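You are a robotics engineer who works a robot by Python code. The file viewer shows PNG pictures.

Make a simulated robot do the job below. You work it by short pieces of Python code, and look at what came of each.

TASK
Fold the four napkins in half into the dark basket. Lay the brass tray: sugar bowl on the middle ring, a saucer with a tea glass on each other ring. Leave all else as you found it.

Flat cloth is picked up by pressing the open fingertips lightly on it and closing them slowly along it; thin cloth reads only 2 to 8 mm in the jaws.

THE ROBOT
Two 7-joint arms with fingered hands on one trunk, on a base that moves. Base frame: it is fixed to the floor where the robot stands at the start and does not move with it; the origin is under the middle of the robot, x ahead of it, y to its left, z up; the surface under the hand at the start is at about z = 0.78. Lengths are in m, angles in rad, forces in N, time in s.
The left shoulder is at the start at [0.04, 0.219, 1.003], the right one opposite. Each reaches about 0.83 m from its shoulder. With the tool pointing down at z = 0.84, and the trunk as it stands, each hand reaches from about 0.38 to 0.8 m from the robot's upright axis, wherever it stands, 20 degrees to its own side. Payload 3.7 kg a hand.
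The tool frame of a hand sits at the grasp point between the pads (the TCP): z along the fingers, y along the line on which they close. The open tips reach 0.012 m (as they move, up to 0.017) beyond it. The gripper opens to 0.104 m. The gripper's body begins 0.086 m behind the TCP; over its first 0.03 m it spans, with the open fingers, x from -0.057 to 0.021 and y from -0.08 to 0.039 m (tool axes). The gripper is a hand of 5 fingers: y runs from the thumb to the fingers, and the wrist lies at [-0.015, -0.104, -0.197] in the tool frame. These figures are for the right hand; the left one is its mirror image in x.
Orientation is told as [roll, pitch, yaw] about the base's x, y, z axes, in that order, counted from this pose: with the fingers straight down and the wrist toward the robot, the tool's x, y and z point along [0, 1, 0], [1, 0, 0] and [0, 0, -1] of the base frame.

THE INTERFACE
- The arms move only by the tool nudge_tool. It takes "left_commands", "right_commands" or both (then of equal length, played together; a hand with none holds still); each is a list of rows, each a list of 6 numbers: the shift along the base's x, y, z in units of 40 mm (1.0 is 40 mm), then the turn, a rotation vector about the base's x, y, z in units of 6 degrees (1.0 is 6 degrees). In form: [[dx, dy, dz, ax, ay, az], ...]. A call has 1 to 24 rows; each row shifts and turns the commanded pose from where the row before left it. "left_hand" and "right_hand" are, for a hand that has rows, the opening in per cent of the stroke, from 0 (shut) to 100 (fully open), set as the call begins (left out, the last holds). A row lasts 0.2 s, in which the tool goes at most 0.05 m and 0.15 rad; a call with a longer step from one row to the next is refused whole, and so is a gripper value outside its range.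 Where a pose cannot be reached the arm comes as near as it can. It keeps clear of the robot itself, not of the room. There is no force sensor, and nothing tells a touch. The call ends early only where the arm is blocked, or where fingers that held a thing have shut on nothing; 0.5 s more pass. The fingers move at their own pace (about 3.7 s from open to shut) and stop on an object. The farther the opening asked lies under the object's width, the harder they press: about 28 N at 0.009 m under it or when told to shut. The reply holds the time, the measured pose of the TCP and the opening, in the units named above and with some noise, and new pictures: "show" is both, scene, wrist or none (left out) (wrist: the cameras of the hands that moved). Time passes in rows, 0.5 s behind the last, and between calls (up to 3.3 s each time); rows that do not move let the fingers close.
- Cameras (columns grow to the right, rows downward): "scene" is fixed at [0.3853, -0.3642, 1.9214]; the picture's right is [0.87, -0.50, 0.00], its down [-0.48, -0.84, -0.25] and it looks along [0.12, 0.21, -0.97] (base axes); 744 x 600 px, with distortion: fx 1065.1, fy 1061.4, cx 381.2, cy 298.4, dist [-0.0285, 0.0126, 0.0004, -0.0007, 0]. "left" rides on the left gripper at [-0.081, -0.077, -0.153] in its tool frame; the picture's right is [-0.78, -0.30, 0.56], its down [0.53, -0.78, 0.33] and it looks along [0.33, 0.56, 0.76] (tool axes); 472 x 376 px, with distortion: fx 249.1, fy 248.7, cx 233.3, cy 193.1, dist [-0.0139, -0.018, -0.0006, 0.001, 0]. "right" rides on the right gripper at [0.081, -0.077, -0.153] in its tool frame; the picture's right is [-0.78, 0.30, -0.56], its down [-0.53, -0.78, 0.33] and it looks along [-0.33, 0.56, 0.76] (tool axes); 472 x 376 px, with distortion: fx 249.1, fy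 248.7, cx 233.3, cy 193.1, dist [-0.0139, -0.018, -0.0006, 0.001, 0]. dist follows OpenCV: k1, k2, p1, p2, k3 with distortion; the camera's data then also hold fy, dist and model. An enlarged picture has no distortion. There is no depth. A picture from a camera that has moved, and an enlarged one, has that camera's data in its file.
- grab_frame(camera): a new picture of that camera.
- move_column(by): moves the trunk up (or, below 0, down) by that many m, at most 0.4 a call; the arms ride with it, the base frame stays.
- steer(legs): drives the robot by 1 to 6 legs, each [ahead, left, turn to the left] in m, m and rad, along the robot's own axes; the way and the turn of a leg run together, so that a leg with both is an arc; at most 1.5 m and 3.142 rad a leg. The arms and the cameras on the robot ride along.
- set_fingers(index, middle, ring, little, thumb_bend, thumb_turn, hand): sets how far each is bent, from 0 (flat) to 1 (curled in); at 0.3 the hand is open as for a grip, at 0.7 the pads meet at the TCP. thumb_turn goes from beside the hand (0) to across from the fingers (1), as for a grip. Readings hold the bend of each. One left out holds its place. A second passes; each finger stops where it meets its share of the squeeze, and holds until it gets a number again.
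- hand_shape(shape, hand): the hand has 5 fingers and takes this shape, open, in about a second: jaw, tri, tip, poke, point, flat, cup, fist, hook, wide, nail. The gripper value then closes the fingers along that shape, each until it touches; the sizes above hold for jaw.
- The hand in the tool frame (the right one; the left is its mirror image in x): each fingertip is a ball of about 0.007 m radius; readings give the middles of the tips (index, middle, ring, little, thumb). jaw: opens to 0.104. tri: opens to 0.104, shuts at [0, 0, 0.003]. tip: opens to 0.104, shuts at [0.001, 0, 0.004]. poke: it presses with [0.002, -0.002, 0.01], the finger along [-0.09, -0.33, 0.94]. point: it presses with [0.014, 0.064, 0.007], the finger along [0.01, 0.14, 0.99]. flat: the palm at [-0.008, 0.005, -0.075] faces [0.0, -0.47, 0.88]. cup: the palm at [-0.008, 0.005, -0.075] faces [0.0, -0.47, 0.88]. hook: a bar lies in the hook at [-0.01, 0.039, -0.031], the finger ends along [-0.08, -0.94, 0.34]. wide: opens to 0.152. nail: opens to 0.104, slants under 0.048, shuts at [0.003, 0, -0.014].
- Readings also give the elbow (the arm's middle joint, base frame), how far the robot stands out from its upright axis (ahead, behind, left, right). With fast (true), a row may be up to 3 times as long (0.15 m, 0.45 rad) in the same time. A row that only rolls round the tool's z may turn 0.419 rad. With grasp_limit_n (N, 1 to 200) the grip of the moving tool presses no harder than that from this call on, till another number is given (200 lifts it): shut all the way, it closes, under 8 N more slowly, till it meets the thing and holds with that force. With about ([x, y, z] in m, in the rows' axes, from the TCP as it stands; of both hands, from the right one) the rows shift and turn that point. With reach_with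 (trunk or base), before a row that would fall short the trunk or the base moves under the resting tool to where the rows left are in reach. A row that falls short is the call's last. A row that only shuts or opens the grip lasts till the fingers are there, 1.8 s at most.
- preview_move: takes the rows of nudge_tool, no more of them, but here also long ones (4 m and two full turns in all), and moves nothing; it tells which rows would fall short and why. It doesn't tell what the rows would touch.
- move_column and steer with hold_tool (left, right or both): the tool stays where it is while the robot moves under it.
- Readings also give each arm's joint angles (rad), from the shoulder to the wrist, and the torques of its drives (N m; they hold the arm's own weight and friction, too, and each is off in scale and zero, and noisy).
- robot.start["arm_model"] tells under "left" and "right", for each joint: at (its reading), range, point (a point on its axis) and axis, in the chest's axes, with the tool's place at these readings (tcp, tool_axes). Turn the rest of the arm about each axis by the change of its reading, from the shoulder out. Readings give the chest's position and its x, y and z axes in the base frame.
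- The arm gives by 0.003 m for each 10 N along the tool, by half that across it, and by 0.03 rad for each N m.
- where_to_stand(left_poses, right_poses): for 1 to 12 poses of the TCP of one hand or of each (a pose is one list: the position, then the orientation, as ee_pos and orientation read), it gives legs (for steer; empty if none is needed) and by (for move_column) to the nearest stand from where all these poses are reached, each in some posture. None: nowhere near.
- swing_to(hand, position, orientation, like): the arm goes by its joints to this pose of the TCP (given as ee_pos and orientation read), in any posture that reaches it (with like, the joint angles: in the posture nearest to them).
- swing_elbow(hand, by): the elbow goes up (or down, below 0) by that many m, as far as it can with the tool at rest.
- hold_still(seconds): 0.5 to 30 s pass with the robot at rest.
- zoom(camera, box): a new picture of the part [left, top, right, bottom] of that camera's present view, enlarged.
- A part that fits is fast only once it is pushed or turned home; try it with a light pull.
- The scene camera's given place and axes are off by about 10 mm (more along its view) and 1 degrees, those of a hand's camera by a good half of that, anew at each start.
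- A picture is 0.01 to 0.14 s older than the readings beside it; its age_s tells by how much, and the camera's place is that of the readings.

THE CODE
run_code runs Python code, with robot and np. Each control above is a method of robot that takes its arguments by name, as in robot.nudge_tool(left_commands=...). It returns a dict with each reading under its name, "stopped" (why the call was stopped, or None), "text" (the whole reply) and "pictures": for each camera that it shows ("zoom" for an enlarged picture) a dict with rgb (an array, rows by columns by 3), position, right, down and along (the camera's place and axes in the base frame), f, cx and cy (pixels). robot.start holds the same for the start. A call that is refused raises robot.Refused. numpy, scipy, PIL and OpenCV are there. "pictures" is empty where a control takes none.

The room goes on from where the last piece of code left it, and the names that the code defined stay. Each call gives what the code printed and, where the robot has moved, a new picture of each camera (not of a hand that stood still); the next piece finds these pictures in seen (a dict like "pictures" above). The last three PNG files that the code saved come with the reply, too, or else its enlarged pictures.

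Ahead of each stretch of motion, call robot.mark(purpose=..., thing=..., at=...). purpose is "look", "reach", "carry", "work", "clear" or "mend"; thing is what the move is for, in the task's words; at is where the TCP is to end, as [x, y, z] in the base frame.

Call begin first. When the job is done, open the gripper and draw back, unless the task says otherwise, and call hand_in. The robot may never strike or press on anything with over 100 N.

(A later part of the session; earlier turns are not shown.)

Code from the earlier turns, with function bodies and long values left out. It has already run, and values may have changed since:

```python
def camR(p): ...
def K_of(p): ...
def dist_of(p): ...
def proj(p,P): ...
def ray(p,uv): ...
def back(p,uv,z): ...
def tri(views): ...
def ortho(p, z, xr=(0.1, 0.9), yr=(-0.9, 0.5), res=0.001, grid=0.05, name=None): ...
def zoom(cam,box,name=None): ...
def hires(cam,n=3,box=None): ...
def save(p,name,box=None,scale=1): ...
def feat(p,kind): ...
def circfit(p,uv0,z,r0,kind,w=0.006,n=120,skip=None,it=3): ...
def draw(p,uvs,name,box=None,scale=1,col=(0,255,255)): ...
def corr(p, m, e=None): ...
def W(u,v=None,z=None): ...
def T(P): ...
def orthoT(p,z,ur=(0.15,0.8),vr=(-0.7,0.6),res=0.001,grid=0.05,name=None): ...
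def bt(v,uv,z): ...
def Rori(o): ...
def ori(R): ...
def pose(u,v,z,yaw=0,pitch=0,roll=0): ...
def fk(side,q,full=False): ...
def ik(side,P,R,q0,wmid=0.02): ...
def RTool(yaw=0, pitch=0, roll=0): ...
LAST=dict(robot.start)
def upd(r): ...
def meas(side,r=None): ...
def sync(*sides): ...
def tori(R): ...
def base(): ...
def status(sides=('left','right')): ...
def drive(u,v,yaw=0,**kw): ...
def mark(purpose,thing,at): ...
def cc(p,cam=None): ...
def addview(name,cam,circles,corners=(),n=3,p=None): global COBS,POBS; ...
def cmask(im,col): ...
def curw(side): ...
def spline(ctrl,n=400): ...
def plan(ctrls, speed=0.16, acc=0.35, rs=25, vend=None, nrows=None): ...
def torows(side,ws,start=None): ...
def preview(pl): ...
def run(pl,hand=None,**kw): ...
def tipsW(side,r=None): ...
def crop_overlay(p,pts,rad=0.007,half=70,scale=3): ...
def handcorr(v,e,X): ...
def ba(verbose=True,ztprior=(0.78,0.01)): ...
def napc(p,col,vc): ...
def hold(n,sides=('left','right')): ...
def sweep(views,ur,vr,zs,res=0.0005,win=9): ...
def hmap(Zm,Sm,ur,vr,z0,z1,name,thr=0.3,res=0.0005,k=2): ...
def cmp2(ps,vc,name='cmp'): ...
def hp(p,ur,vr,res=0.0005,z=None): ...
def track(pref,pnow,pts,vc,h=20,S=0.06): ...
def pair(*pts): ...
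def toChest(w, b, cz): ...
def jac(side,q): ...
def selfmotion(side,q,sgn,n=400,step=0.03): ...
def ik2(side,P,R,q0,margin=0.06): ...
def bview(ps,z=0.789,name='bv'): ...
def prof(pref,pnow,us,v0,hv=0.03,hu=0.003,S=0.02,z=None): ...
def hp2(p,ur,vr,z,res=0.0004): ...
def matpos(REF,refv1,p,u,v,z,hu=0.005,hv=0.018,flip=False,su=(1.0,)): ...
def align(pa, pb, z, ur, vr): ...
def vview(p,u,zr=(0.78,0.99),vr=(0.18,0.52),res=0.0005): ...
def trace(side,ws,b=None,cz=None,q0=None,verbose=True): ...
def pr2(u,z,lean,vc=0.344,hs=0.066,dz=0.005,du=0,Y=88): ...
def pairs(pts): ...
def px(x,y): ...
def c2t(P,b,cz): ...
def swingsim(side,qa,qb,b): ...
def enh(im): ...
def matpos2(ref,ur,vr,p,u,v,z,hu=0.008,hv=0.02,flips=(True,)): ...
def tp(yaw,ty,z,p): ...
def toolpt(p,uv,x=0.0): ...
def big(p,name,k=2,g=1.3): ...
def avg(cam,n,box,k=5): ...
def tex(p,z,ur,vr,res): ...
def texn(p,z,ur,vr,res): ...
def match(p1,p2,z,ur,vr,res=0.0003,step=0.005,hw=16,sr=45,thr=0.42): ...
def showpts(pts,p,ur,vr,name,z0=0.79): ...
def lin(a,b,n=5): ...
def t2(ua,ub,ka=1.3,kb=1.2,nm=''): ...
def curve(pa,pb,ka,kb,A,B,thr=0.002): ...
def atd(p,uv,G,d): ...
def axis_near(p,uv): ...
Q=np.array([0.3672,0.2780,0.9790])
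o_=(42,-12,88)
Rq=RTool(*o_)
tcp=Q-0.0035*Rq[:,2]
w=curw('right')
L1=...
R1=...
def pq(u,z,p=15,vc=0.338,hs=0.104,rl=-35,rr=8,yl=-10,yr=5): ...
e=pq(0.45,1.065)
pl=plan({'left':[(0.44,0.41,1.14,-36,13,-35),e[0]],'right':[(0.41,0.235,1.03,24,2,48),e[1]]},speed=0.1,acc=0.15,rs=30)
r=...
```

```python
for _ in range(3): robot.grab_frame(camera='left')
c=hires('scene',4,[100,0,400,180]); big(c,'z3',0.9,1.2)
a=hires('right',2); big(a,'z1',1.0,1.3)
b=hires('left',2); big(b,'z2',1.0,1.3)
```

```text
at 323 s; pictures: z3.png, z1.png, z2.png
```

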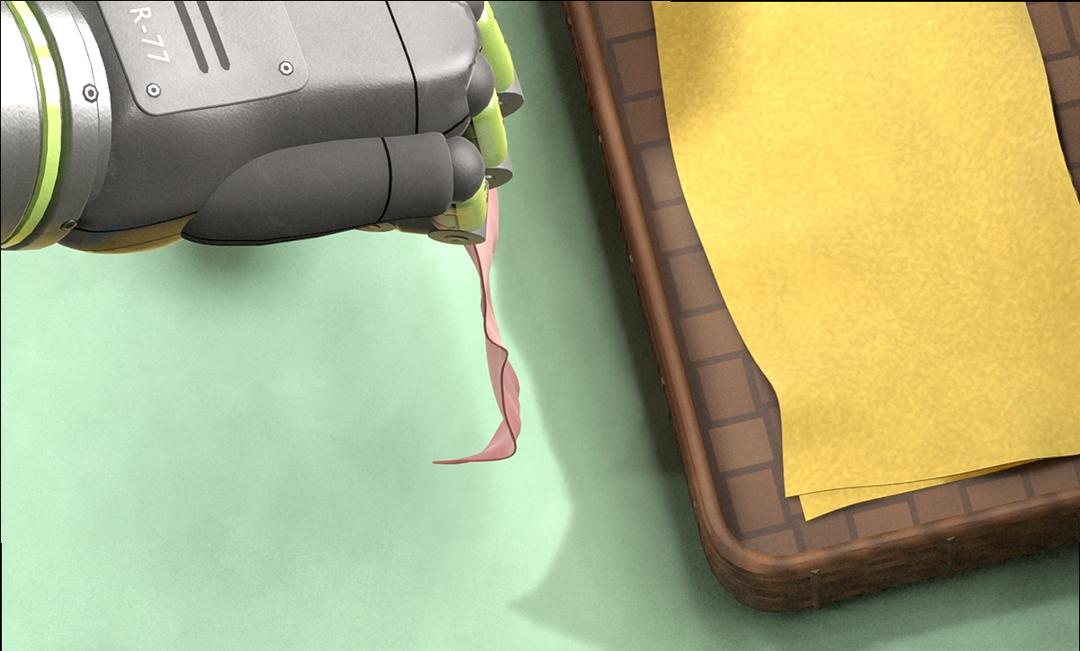

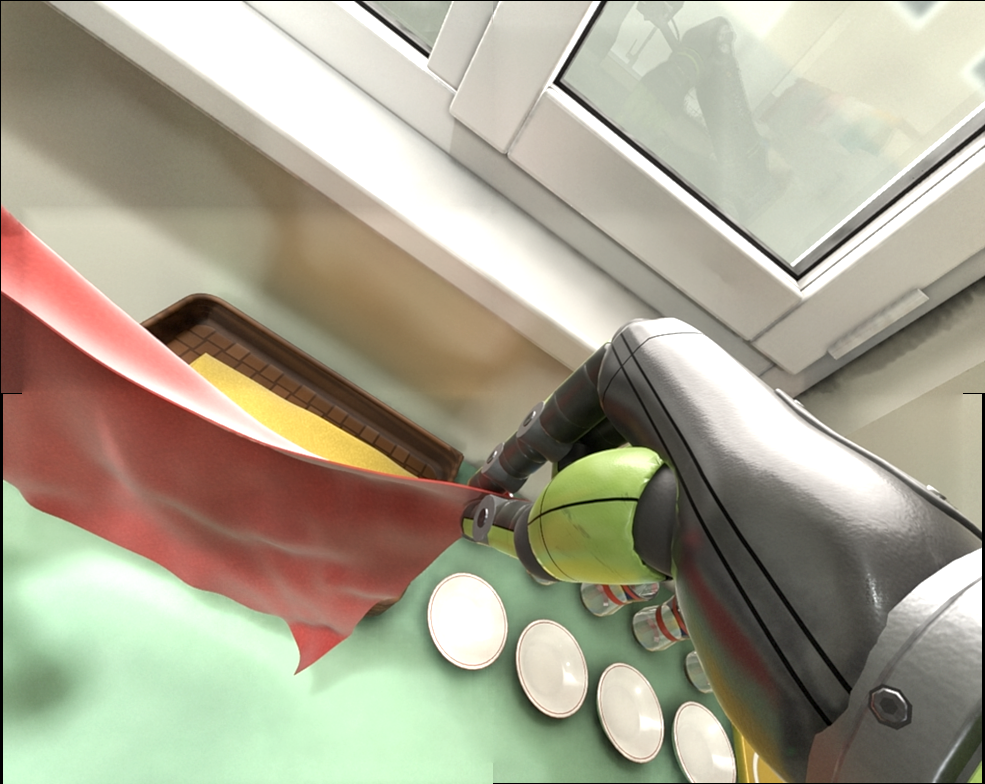

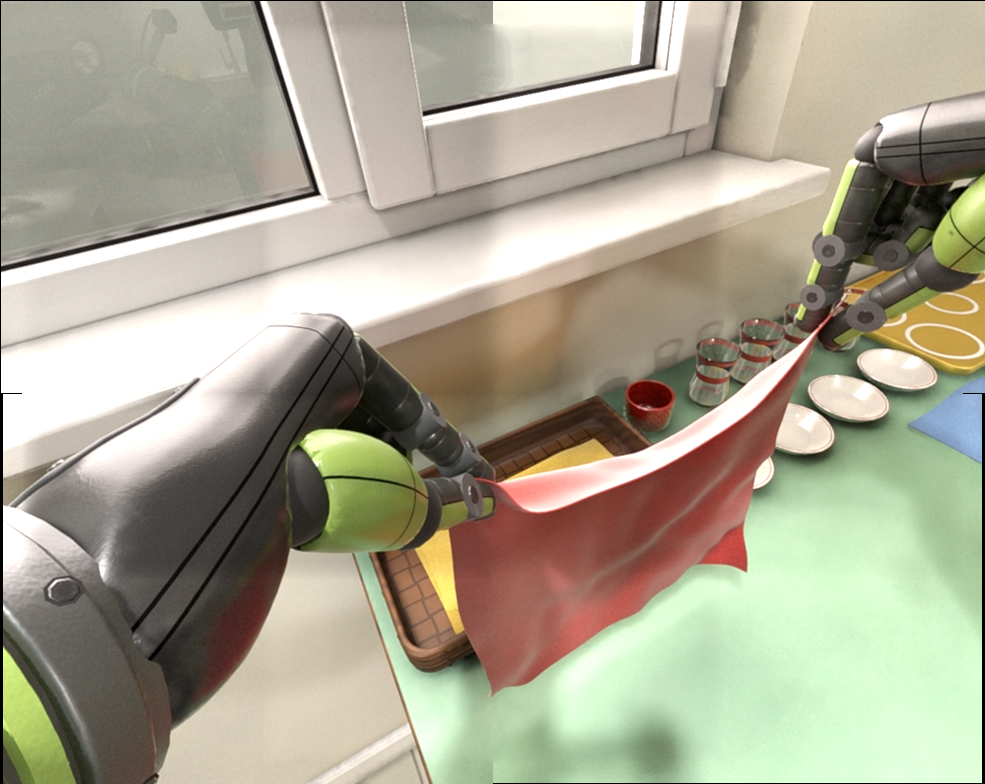

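```python
A,B,Cc=cc(a),cc(b),cc(c)
X,res=tri([(A,np.array((297,674))),(B,np.array((747,572))),(Cc,np.array((433,463))/0.9)]); print('C',T(X).round(4),np.round(res,4))
X,res=tri([(A,np.array((293,625))),(B,np.array((703,567)))]); print('Q1',T(X).round(4),np.round(res,4))
print('bottom'); curve([(5,482),(30,505),(70,515),(130,548),(190,583),(250,605)],[(492,695),(510,685),(530,680),(560,657),(600,630),(640,612),(650,600),(680,582),(703,567)],1,1,A,B,thr=0.004)
print('left bottom',[T(back(B,(492,695),z)[0]).round(3) for z in (0.825,0.835,0.845)])
print('top'); curve([(20,310),(100,372),(200,425),(300,455),(400,478)],[(500,485),(520,508),(545,512),(600,495),(650,472),(700,447),(750,410),(790,368),(815,335)],1,1,A,B,thr=0.004)
for uv in [(785,497),(805,519)]: print('yellow',T(back(Cc,np.array(uv)/0.9,0.788)[0]).round(4))
print(T(tipsW('left'))[[0,4]].round(4),T(tipsW('right'))[[0,4]].round(4))
```

```text
C [0.4272 0.2392 0.8424] [0.001  0.0006 0.0007]
Q1 [0.4532 0.2577 0.8316] [0.0018 0.0018]
bottom
(5, 482) [([0.4381, 0.4399, 0.8693], np.float64(0.0)), ([0.4286, 0.426, 0.8994], np.float64(0.0)), ([0.4061, 0.3929, 0.971], np.float64(0.0)), ([0.4022, 0.3874, 0.983], np.float64(0.0)), ([0.3951, 0.3761, 1.0075], np.float64(0.0005))]
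(30, 505) [([0.4429, 0.4315, 0.8441], np.float64(0.0014)), ([0.4063, 0.3829, 0.9639], np.float64(0.001)), ([0.3975, 0.3701, 0.9956], np.float64(0.0018))]
(70, 515) [([0.4659, 0.4326, 0.7834], np.float64(0.0)), ([0.4435, 0.4078, 0.8542], np.float64(0.0)), ([0.4209, 0.3828, 0.9257], np.float64(0.0)), ([0.4117, 0.3726, 0.9547], np.float64(0.0)), ([0.4032, 0.3629, 0.9824], np.float64(0.0003))]
(130, 548) [([0.5049, 0.4161, 0.6578], np.float64(0.0001)), ([0.473, 0.3919, 0.7587], np.float64(0.0)), ([0.4354, 0.3633, 0.8781], np.float64(0.0)), ([0.4247, 0.3551, 0.9122], np.float64(0.0001)), ([0.4132, 0.3461, 0.9501], np.float64(0.0005))]
(190, 583) [([0.5701, 0.3785, 0.4395], np.float64(0.0)), ([0.5467, 0.3693, 0.5152], np.float64(0.0)), ([0.4506, 0.3314, 0.8246], np.float64(0.0)), ([0.4457, 0.3295, 0.8404], np.float64(0.0)), ([0.4271, 0.3218, 0.9036], np.float64(0.0011))]
(250, 605) [([0.5242, 0.293, 0.6087], np.float64(0.0016)), ([0.4355, 0.2893, 0.8846], np.float64(0.0008))]
left bottom [array([0.455, 0.458, 0.825]), array([0.452, 0.459, 0.835]), array([0.449, 0.46 , 0.845])]
top
(20, 310) [([0.4156, 0.3849, 1.0679], np.float64(0.0004))]
(100, 372) [([0.4145, 0.3593, 1.0659], np.float64(0.0019))]
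(200, 425) [([0.4303, 0.3372, 1.0401], np.float64(0.0011))]
(300, 455) [([0.6076, 0.3325, 0.7815], np.float64(0.0)), ([0.4318, 0.3021, 1.0518], np.float64(0.0))]
(400, 478) [([1.0425, 0.1722, 0.2459], np.float64(0.0011)), ([0.4386, 0.2681, 1.0618], np.float64(0.0001))]
yellow [0.5303 0.2228 0.788 ]
yellow [0.5346 0.2139 0.788 ]
[[0.4547 0.4398 1.0635]
 [0.4478 0.4442 1.0589]] [[0.4556 0.236  1.0632]
 [0.4436 0.2324 1.0596]]
at 323 s; pictures: none, as the robot has not moved
```

```python
mark('work','red napkin',(0.60,0.338,0.965))
kw=dict(hs=0.1075,rl=-45,rr=3)
pl=plan(pairs([pq(0.52,1.066,17,**kw),pq(0.545,1.045,20,**kw),pq(0.548,1.018,22,**kw),pq(0.585,1.002,24,**kw),pq(0.603,0.965,25,**kw)]),speed=0.06,acc=0.1)
r=preview(pl)
if 'every row' in r['text']:
    r=run(pl); status()
    a=hires('right',2); big(a,'z1',1.0,1.3)
    b=hires('left',2); big(b,'z2',1.0,1.3); bview([b,a],z=0.789)
```

```text
preview rows 20 : every row is in reach
left fingertips at the last pose, as now bent (base frame): [[0.699, 0.276, 0.965], [0.702, 0.332, 0.996], [0.709, 0.347, 0.989], [0.716, 0.357, 0.984], [0.695, 0.281, 0.959]]
right fingertips at the last pose, as now bent (base frame): [[0.648, 0.072, 0.963], [0.614, 0.065, 1.015], [0.607, 0.049, 1.021], [0.602, 0.038, 1.024], [0.636, 0.071, 0.957]]
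t 327.1 stopped None base [-0.0389  0.3432 -0.175 ] chest z 1.002
  left [0.6041 0.4478 0.9646] ypr [-10.   24.9 -44.9] open 0.0 meas-cmd mm [ 1.1  0.3 -0.4] 
     q [1.574, 0.805, -1.456, 1.433, 1.96, -0.412, 0.307] tau [17.3, 0.15, 6.27, 0.54, 0.21, 1.04, 0.05] elbow [0.23 0.78 1.01]
  right [0.6033 0.2309 0.9645] ypr [ 5.  24.7  3. ] open 0.0 meas-cmd mm [ 0.3  0.4 -0.5] 
     q [1.669, 0.62, -1.393, 1.641, 0.801, -1.127, 1.058] tau [20.94, -0.29, 7.14, 0.48, -0.92, 0.64, 0.05] elbow [ 0.26 -0.04  1.03]
at 327 s; pictures: scene, right, left, z1.png, z2.png, bv.png
```

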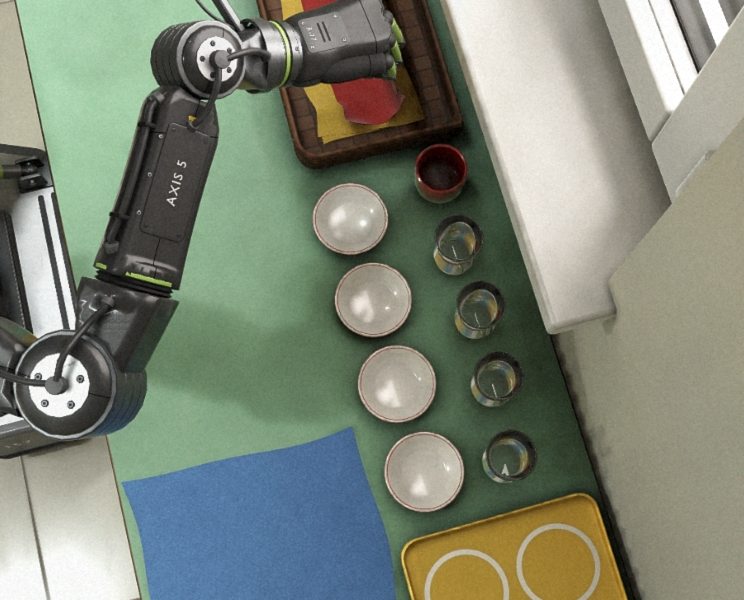

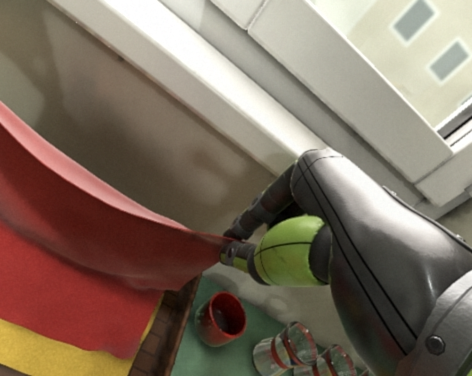

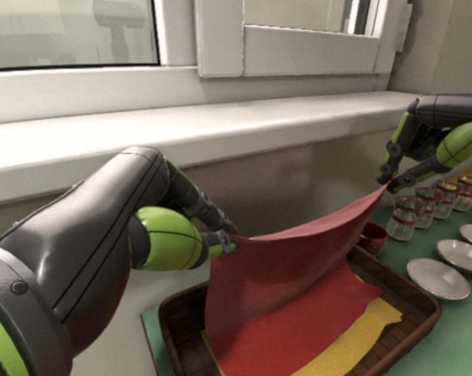

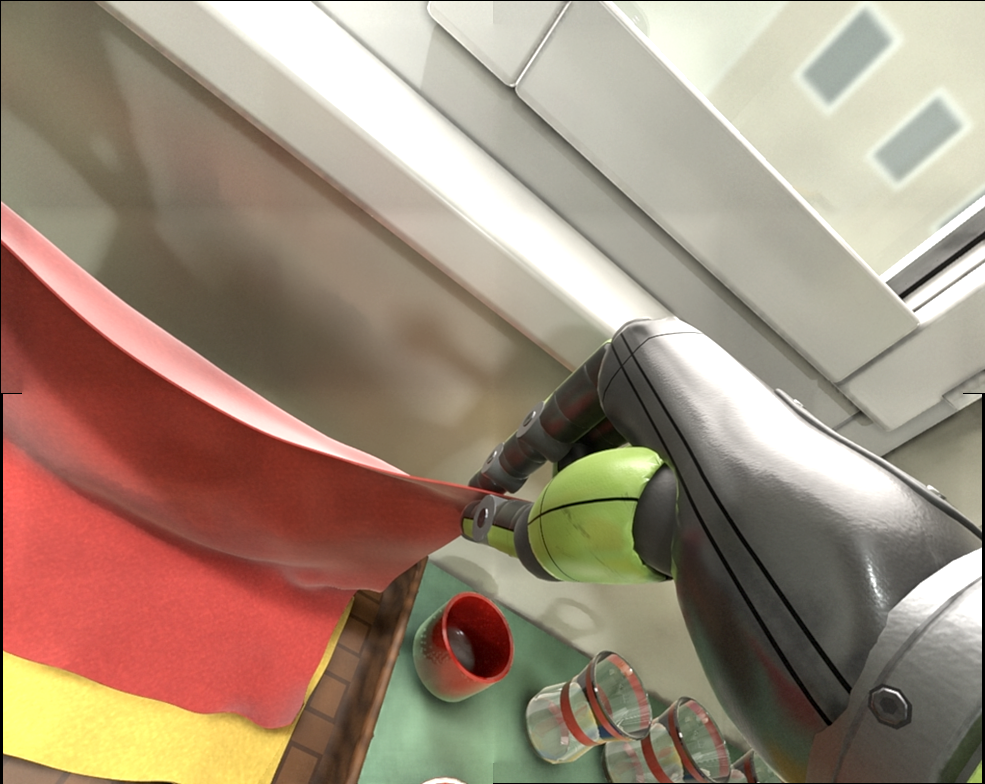

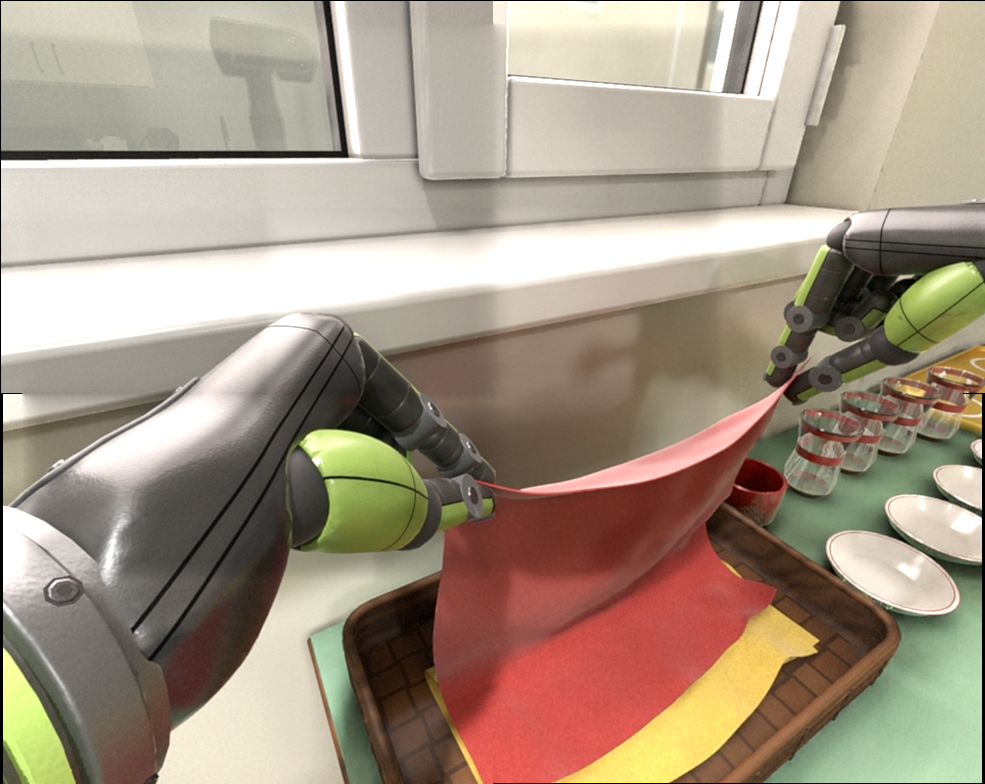

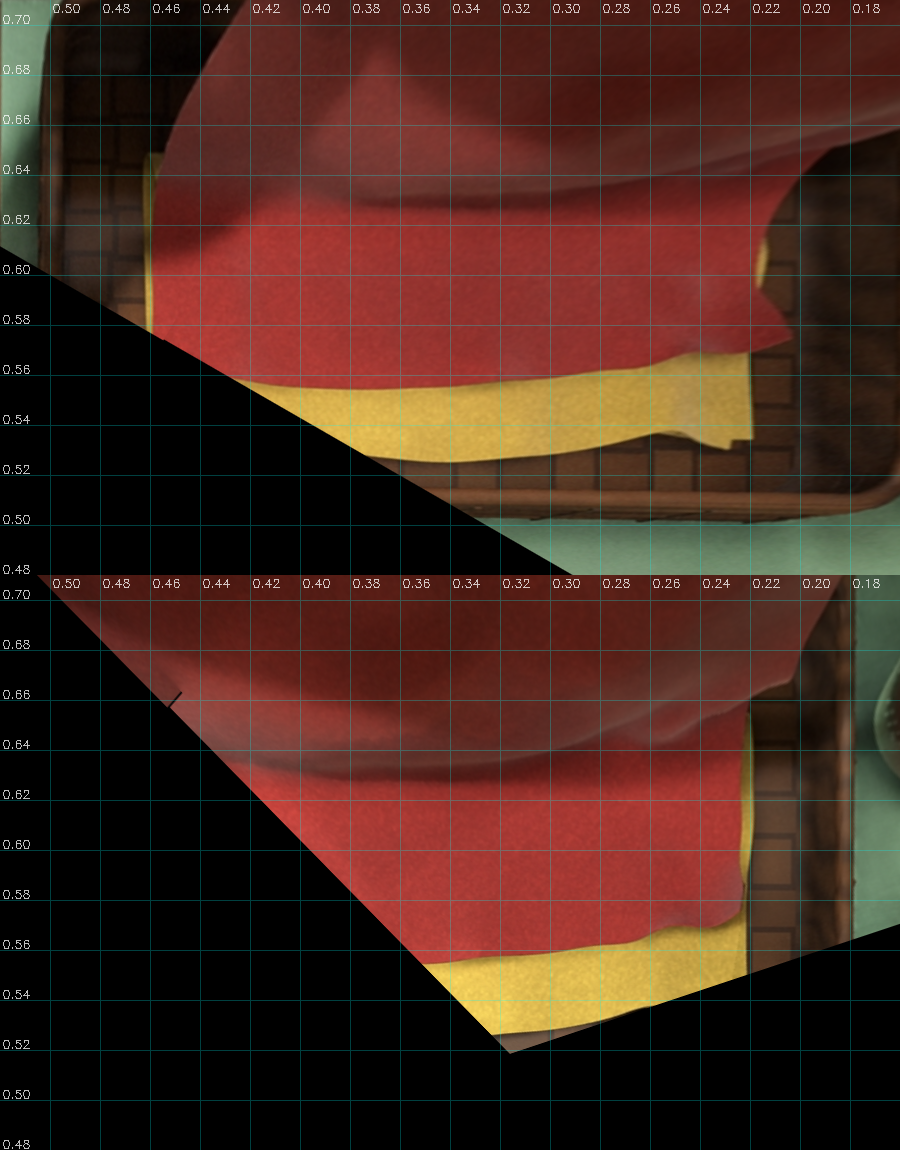

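```python
mark('work','red napkin',(0.578,0.338,0.965))
pl=plan(pairs([pq(0.575,1.01,22,**kw),pq(0.545,1.036,18,**kw),pq(0.522,1.034,18,**kw)]),speed=0.08,acc=0.12)
run(pl)
pl=plan(pairs([pq(0.523,1.016,20,**kw),pq(0.558,1.001,22,**kw),pq(0.578,0.965,24,**kw)]),speed=0.06,acc=0.1)
r=run(pl); status()
a=hires('right',2); big(a,'z1',1.0,1.3)
b=hires('left',2); big(b,'z2',1.0,1.3); bview([b,a],z=0.789)
```

```text
t 332.3 stopped None base [-0.0389  0.3432 -0.175 ] chest z 1.002
  left [0.5796 0.4475 0.9639] ypr [-10.1  23.7 -44.8] open 0.0 meas-cmd mm [ 1.6 -0.  -1.1] 
     q [1.621, 0.866, -1.518, 1.546, 1.895, -0.387, 0.429] tau [16.14, -0.51, 6.59, 0.48, 0.17, 1.14, 0.09] elbow [0.22 0.79 1.01]
  right [0.5789 0.2308 0.9639] ypr [ 5.3 23.6  2.8] open 0.0 meas-cmd mm [ 0.9  0.3 -1.1] 
     q [1.681, 0.654, -1.393, 1.735, 0.815, -1.185, 1.093] tau [20.75, -0.62, 6.83, -0.23, -0.96, 0.55, 0.11] elbow [ 0.26 -0.05  1.04]
at 333 s; pictures: scene, right, left, z1.png, z2.png, bv.png
```

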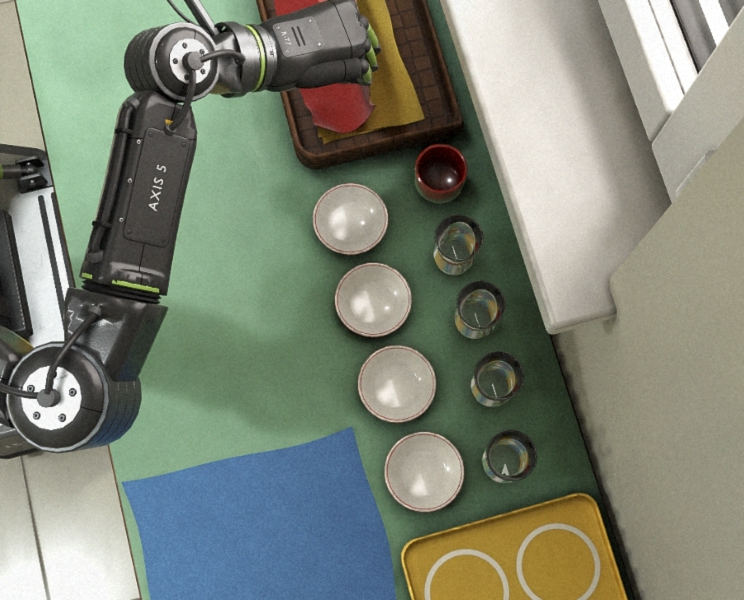

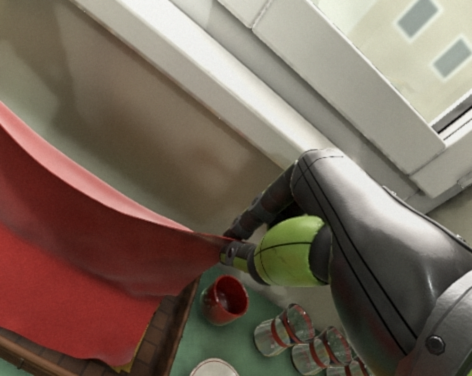

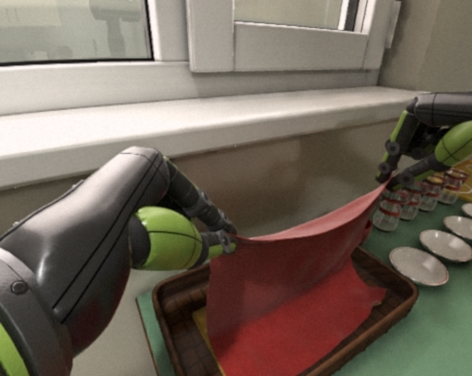

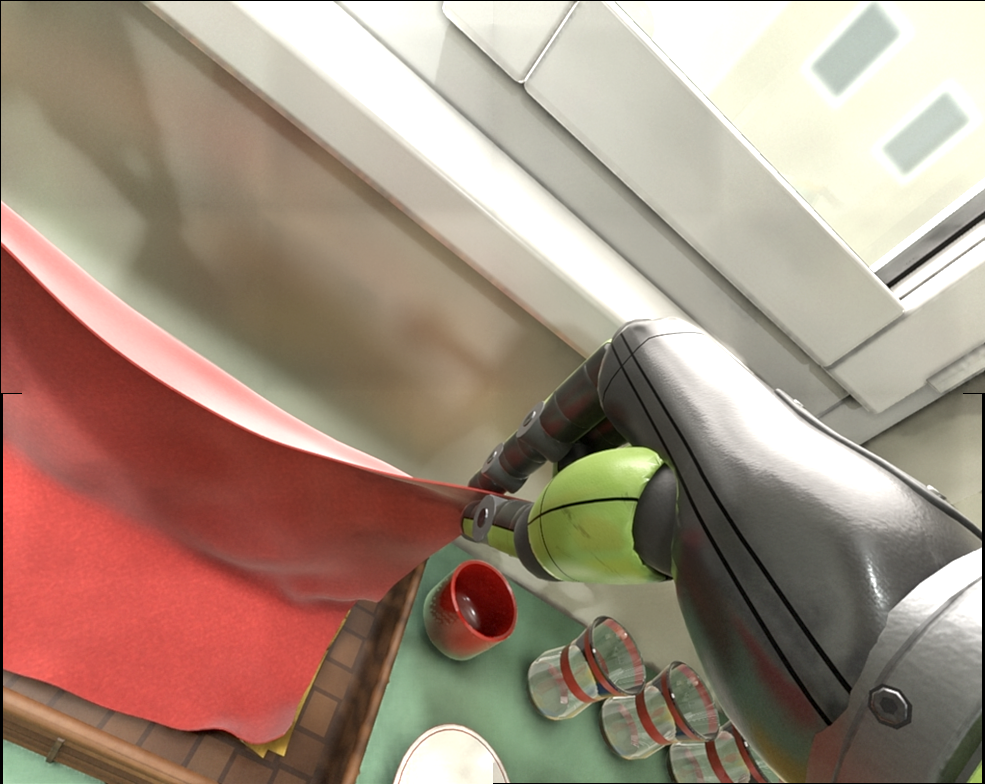

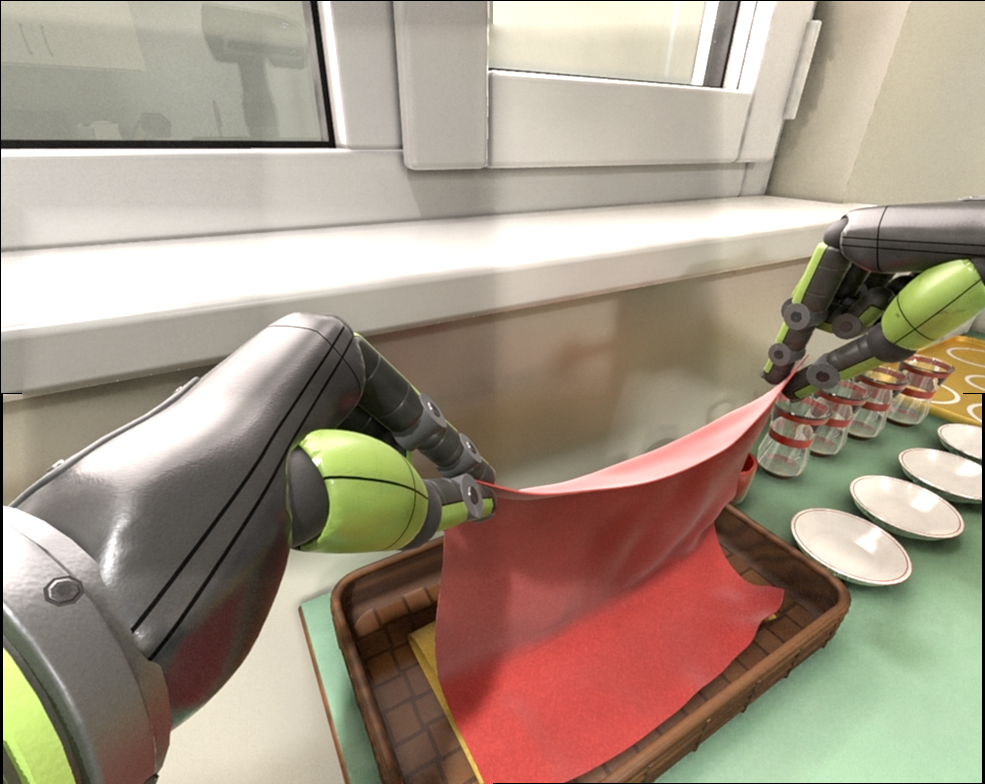

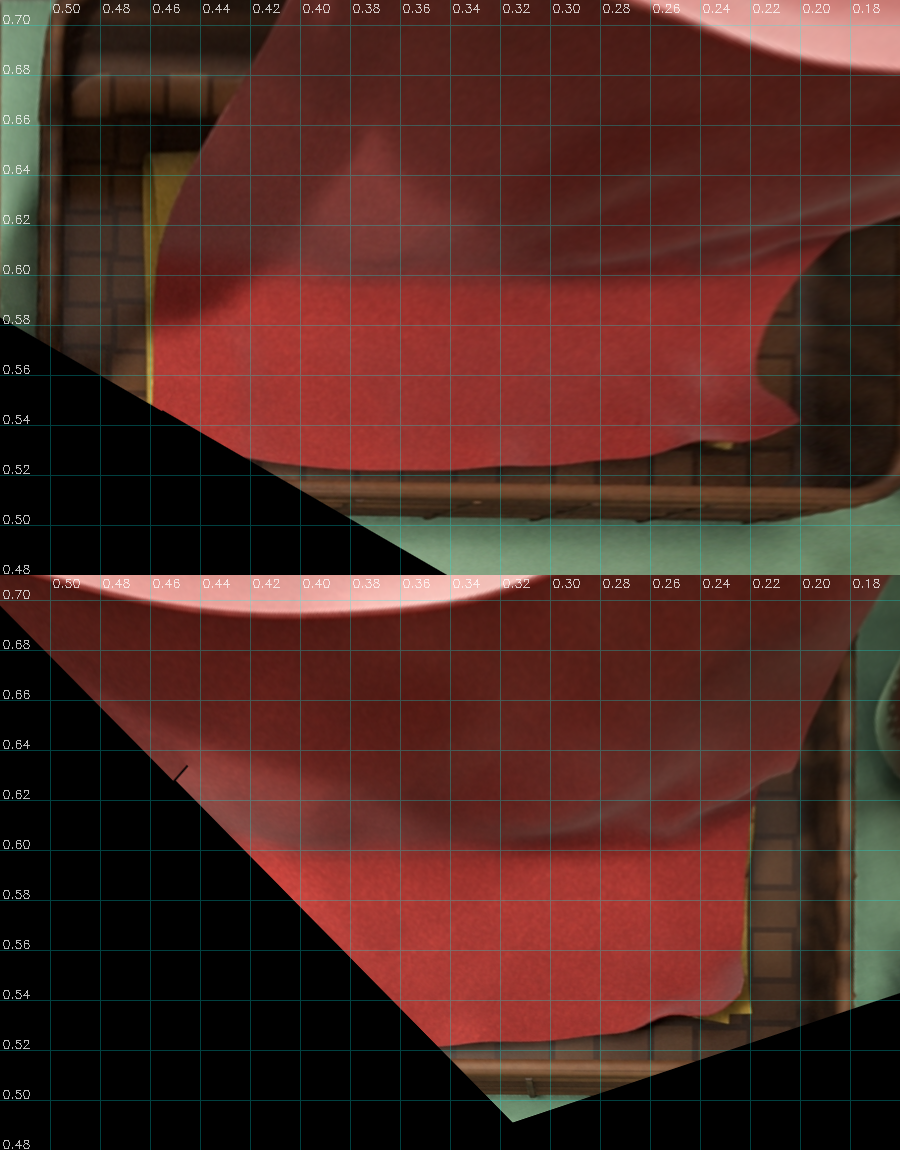

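```python
mark('work','red napkin',(0.545,0.34,0.832))
k2=dict(hs=0.1085,rl=-42,rr=3,vc=0.339)
pl=plan(pairs([pq(0.612,0.915,25,**k2),pq(0.645,0.872,25,**k2)]),speed=0.07,acc=0.12); run(pl)
k2=dict(hs=0.109,rl=-36,rr=3,vc=0.339)
pl=plan(pairs([pq(0.612,0.866,18,**k2),pq(0.565,0.852,8,**k2),pq(0.545,0.832,0,**k2)]),speed=0.07,acc=0.12)
r=preview(pl)
if 'every row' in r['text']:
    r=run(pl); status()
    a=hires('right',2); big(a,'z1',1.0,1.3)
    b=hires('left',2); big(b,'z2',1.0,1.3); bview([b,a],z=0.791)
```

```text
preview rows 11 : every row is in reach
left fingertips at the last pose, as now bent (base frame): [[0.644, 0.293, 0.829], [0.657, 0.337, 0.875], [0.662, 0.354, 0.87], [0.667, 0.366, 0.867], [0.637, 0.301, 0.826]]
right fingertips at the last pose, as now bent (base frame): [[0.591, 0.086, 0.828], [0.581, 0.075, 0.889], [0.577, 0.059, 0.896], [0.573, 0.047, 0.9], [0.578, 0.086, 0.828]]
t 338.0 stopped None base [-0.0389  0.3432 -0.175 ] chest z 1.0014
  left [0.5459 0.4506 0.8309] ypr [-10.1  -0.3 -35.7] open 0.0 meas-cmd mm [ 0.9  0.6 -1.1] 
     q [1.676, 0.794, -1.782, 1.538, 1.791, -0.581, 0.691] tau [16.53, -1.28, 6.35, -0.89, 0.27, 0.75, 0.01] elbow [0.24 0.77 1.02]
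  right [0.5456 0.2302 0.8314] ypr [ 5.2 -0.3  2.7] open 0.0 meas-cmd mm [ 0.6  0.2 -0.6] 
     q [1.566, 0.599, -1.473, 1.611, 1.072, -1.248, 0.993] tau [21.87, -0.44, 7.03, 0.86, -0.68, 0.36, 0.09] elbow [ 0.27 -0.04  1.  ]
at 338 s; pictures: scene, right, left, z1.png, z2.png, bv.png
```

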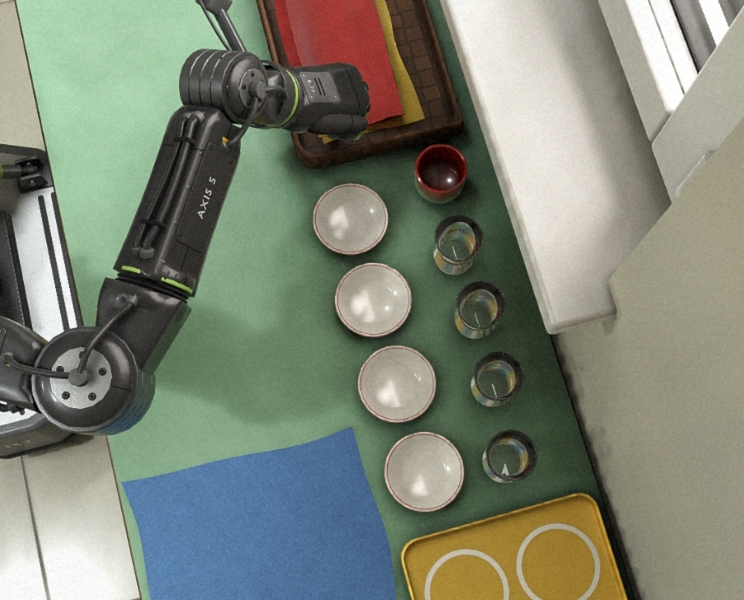

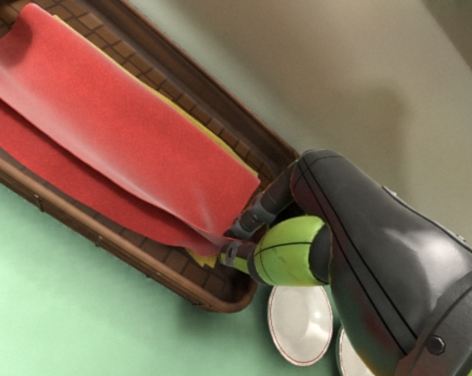

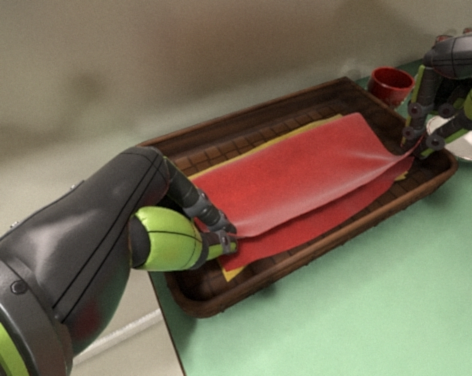

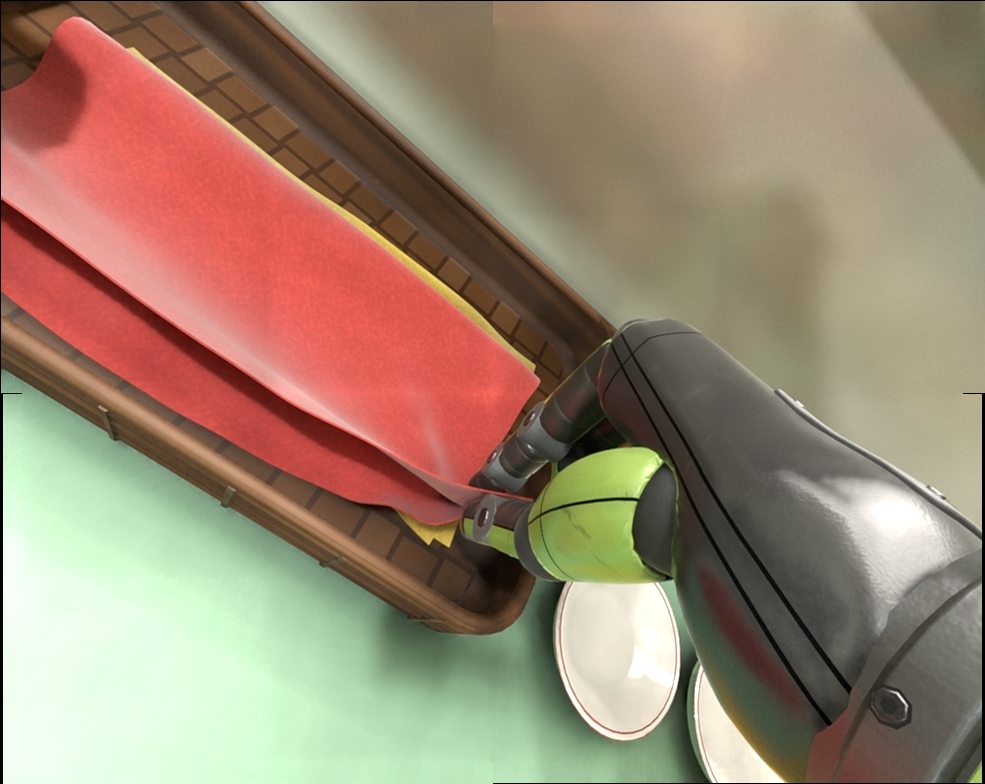

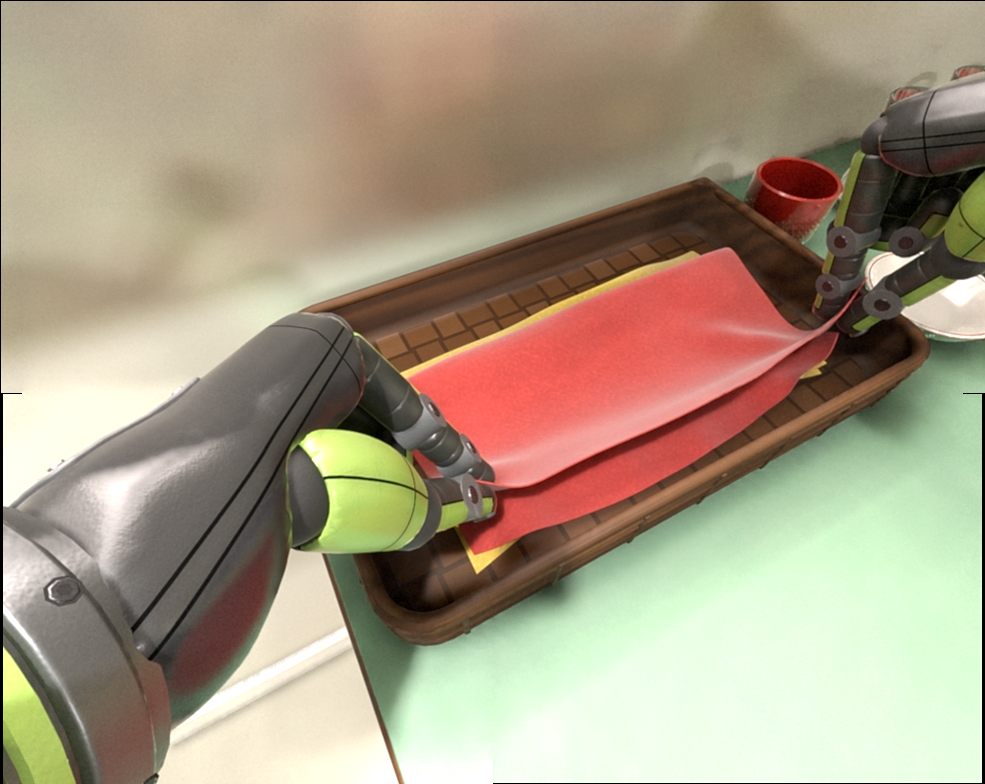

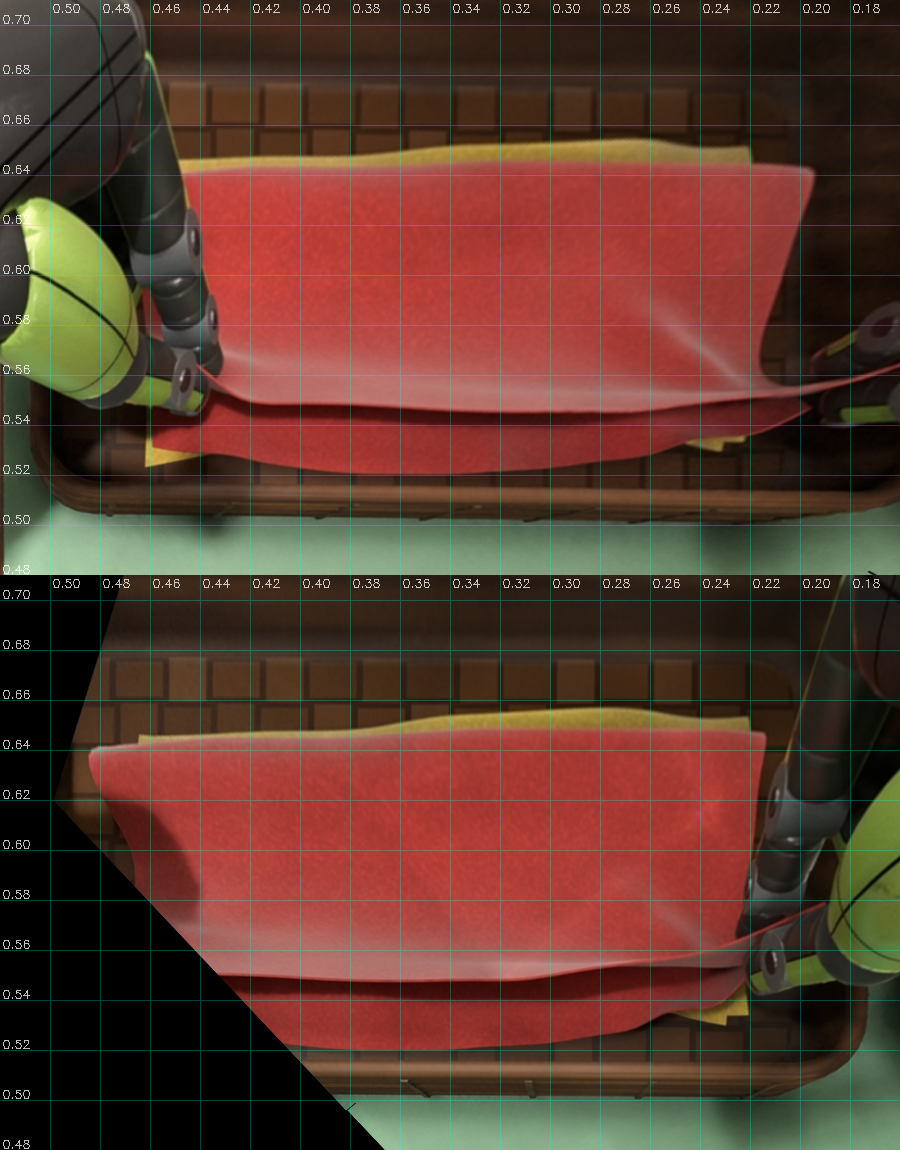

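```python
mark('work','red napkin',(0.54,0.34,0.822))
k2=dict(hs=0.109,rl=-33,rr=3,vc=0.340)
pl=plan(pairs([pq(0.540,0.822,-3,**k2)]),nrows=3); run(pl)
mark('clear','red napkin',(0.53,0.34,0.88))
e=pairs([pq(0.538,0.83,-3,**k2),pq(0.528,0.875,0,hs=0.125,rl=-20,rr=3,vc=0.34)])
pl=plan(e,speed=0.07,acc=0.15); h=hold(3)
pl={s:np.vstack([h[s],pl[s]]) for s in pl}
r=run(pl,hand=24); status()
a=hires('right',2); big(a,'z1',1.0,1.3)
b=hires('left',2); big(b,'z2',1.0,1.3); bview([b,a],z=0.792)
```

```text
t 342.1 stopped None base [-0.0389  0.3432 -0.175 ] chest z 1.0029
  left [0.5293 0.4668 0.8741] ypr [-10.   -0.4 -19.7] open 0.0249 meas-cmd mm [ 1.3 -0.2 -0.9] 
     q [1.922, 0.764, -1.899, 1.649, 1.592, -0.785, 0.881] tau [15.8, -2.63, 6.47, -1.67, 0.08, 0.63, -0.06] elbow [0.23 0.77 1.08]
  right [0.5289 0.215  0.8745] ypr [ 5.2 -0.1  3. ] open 0.0257 meas-cmd mm [ 0.9 -0.  -0.5] 
     q [1.639, 0.661, -1.443, 1.681, 1.148, -1.309, 0.977] tau [21.03, -0.5, 6.88, -0.37, -0.54, 0.45, 0.05] elbow [ 0.26 -0.06  1.02]
at 342 s; pictures: scene, right, left, z1.png, z2.png, bv.png
```

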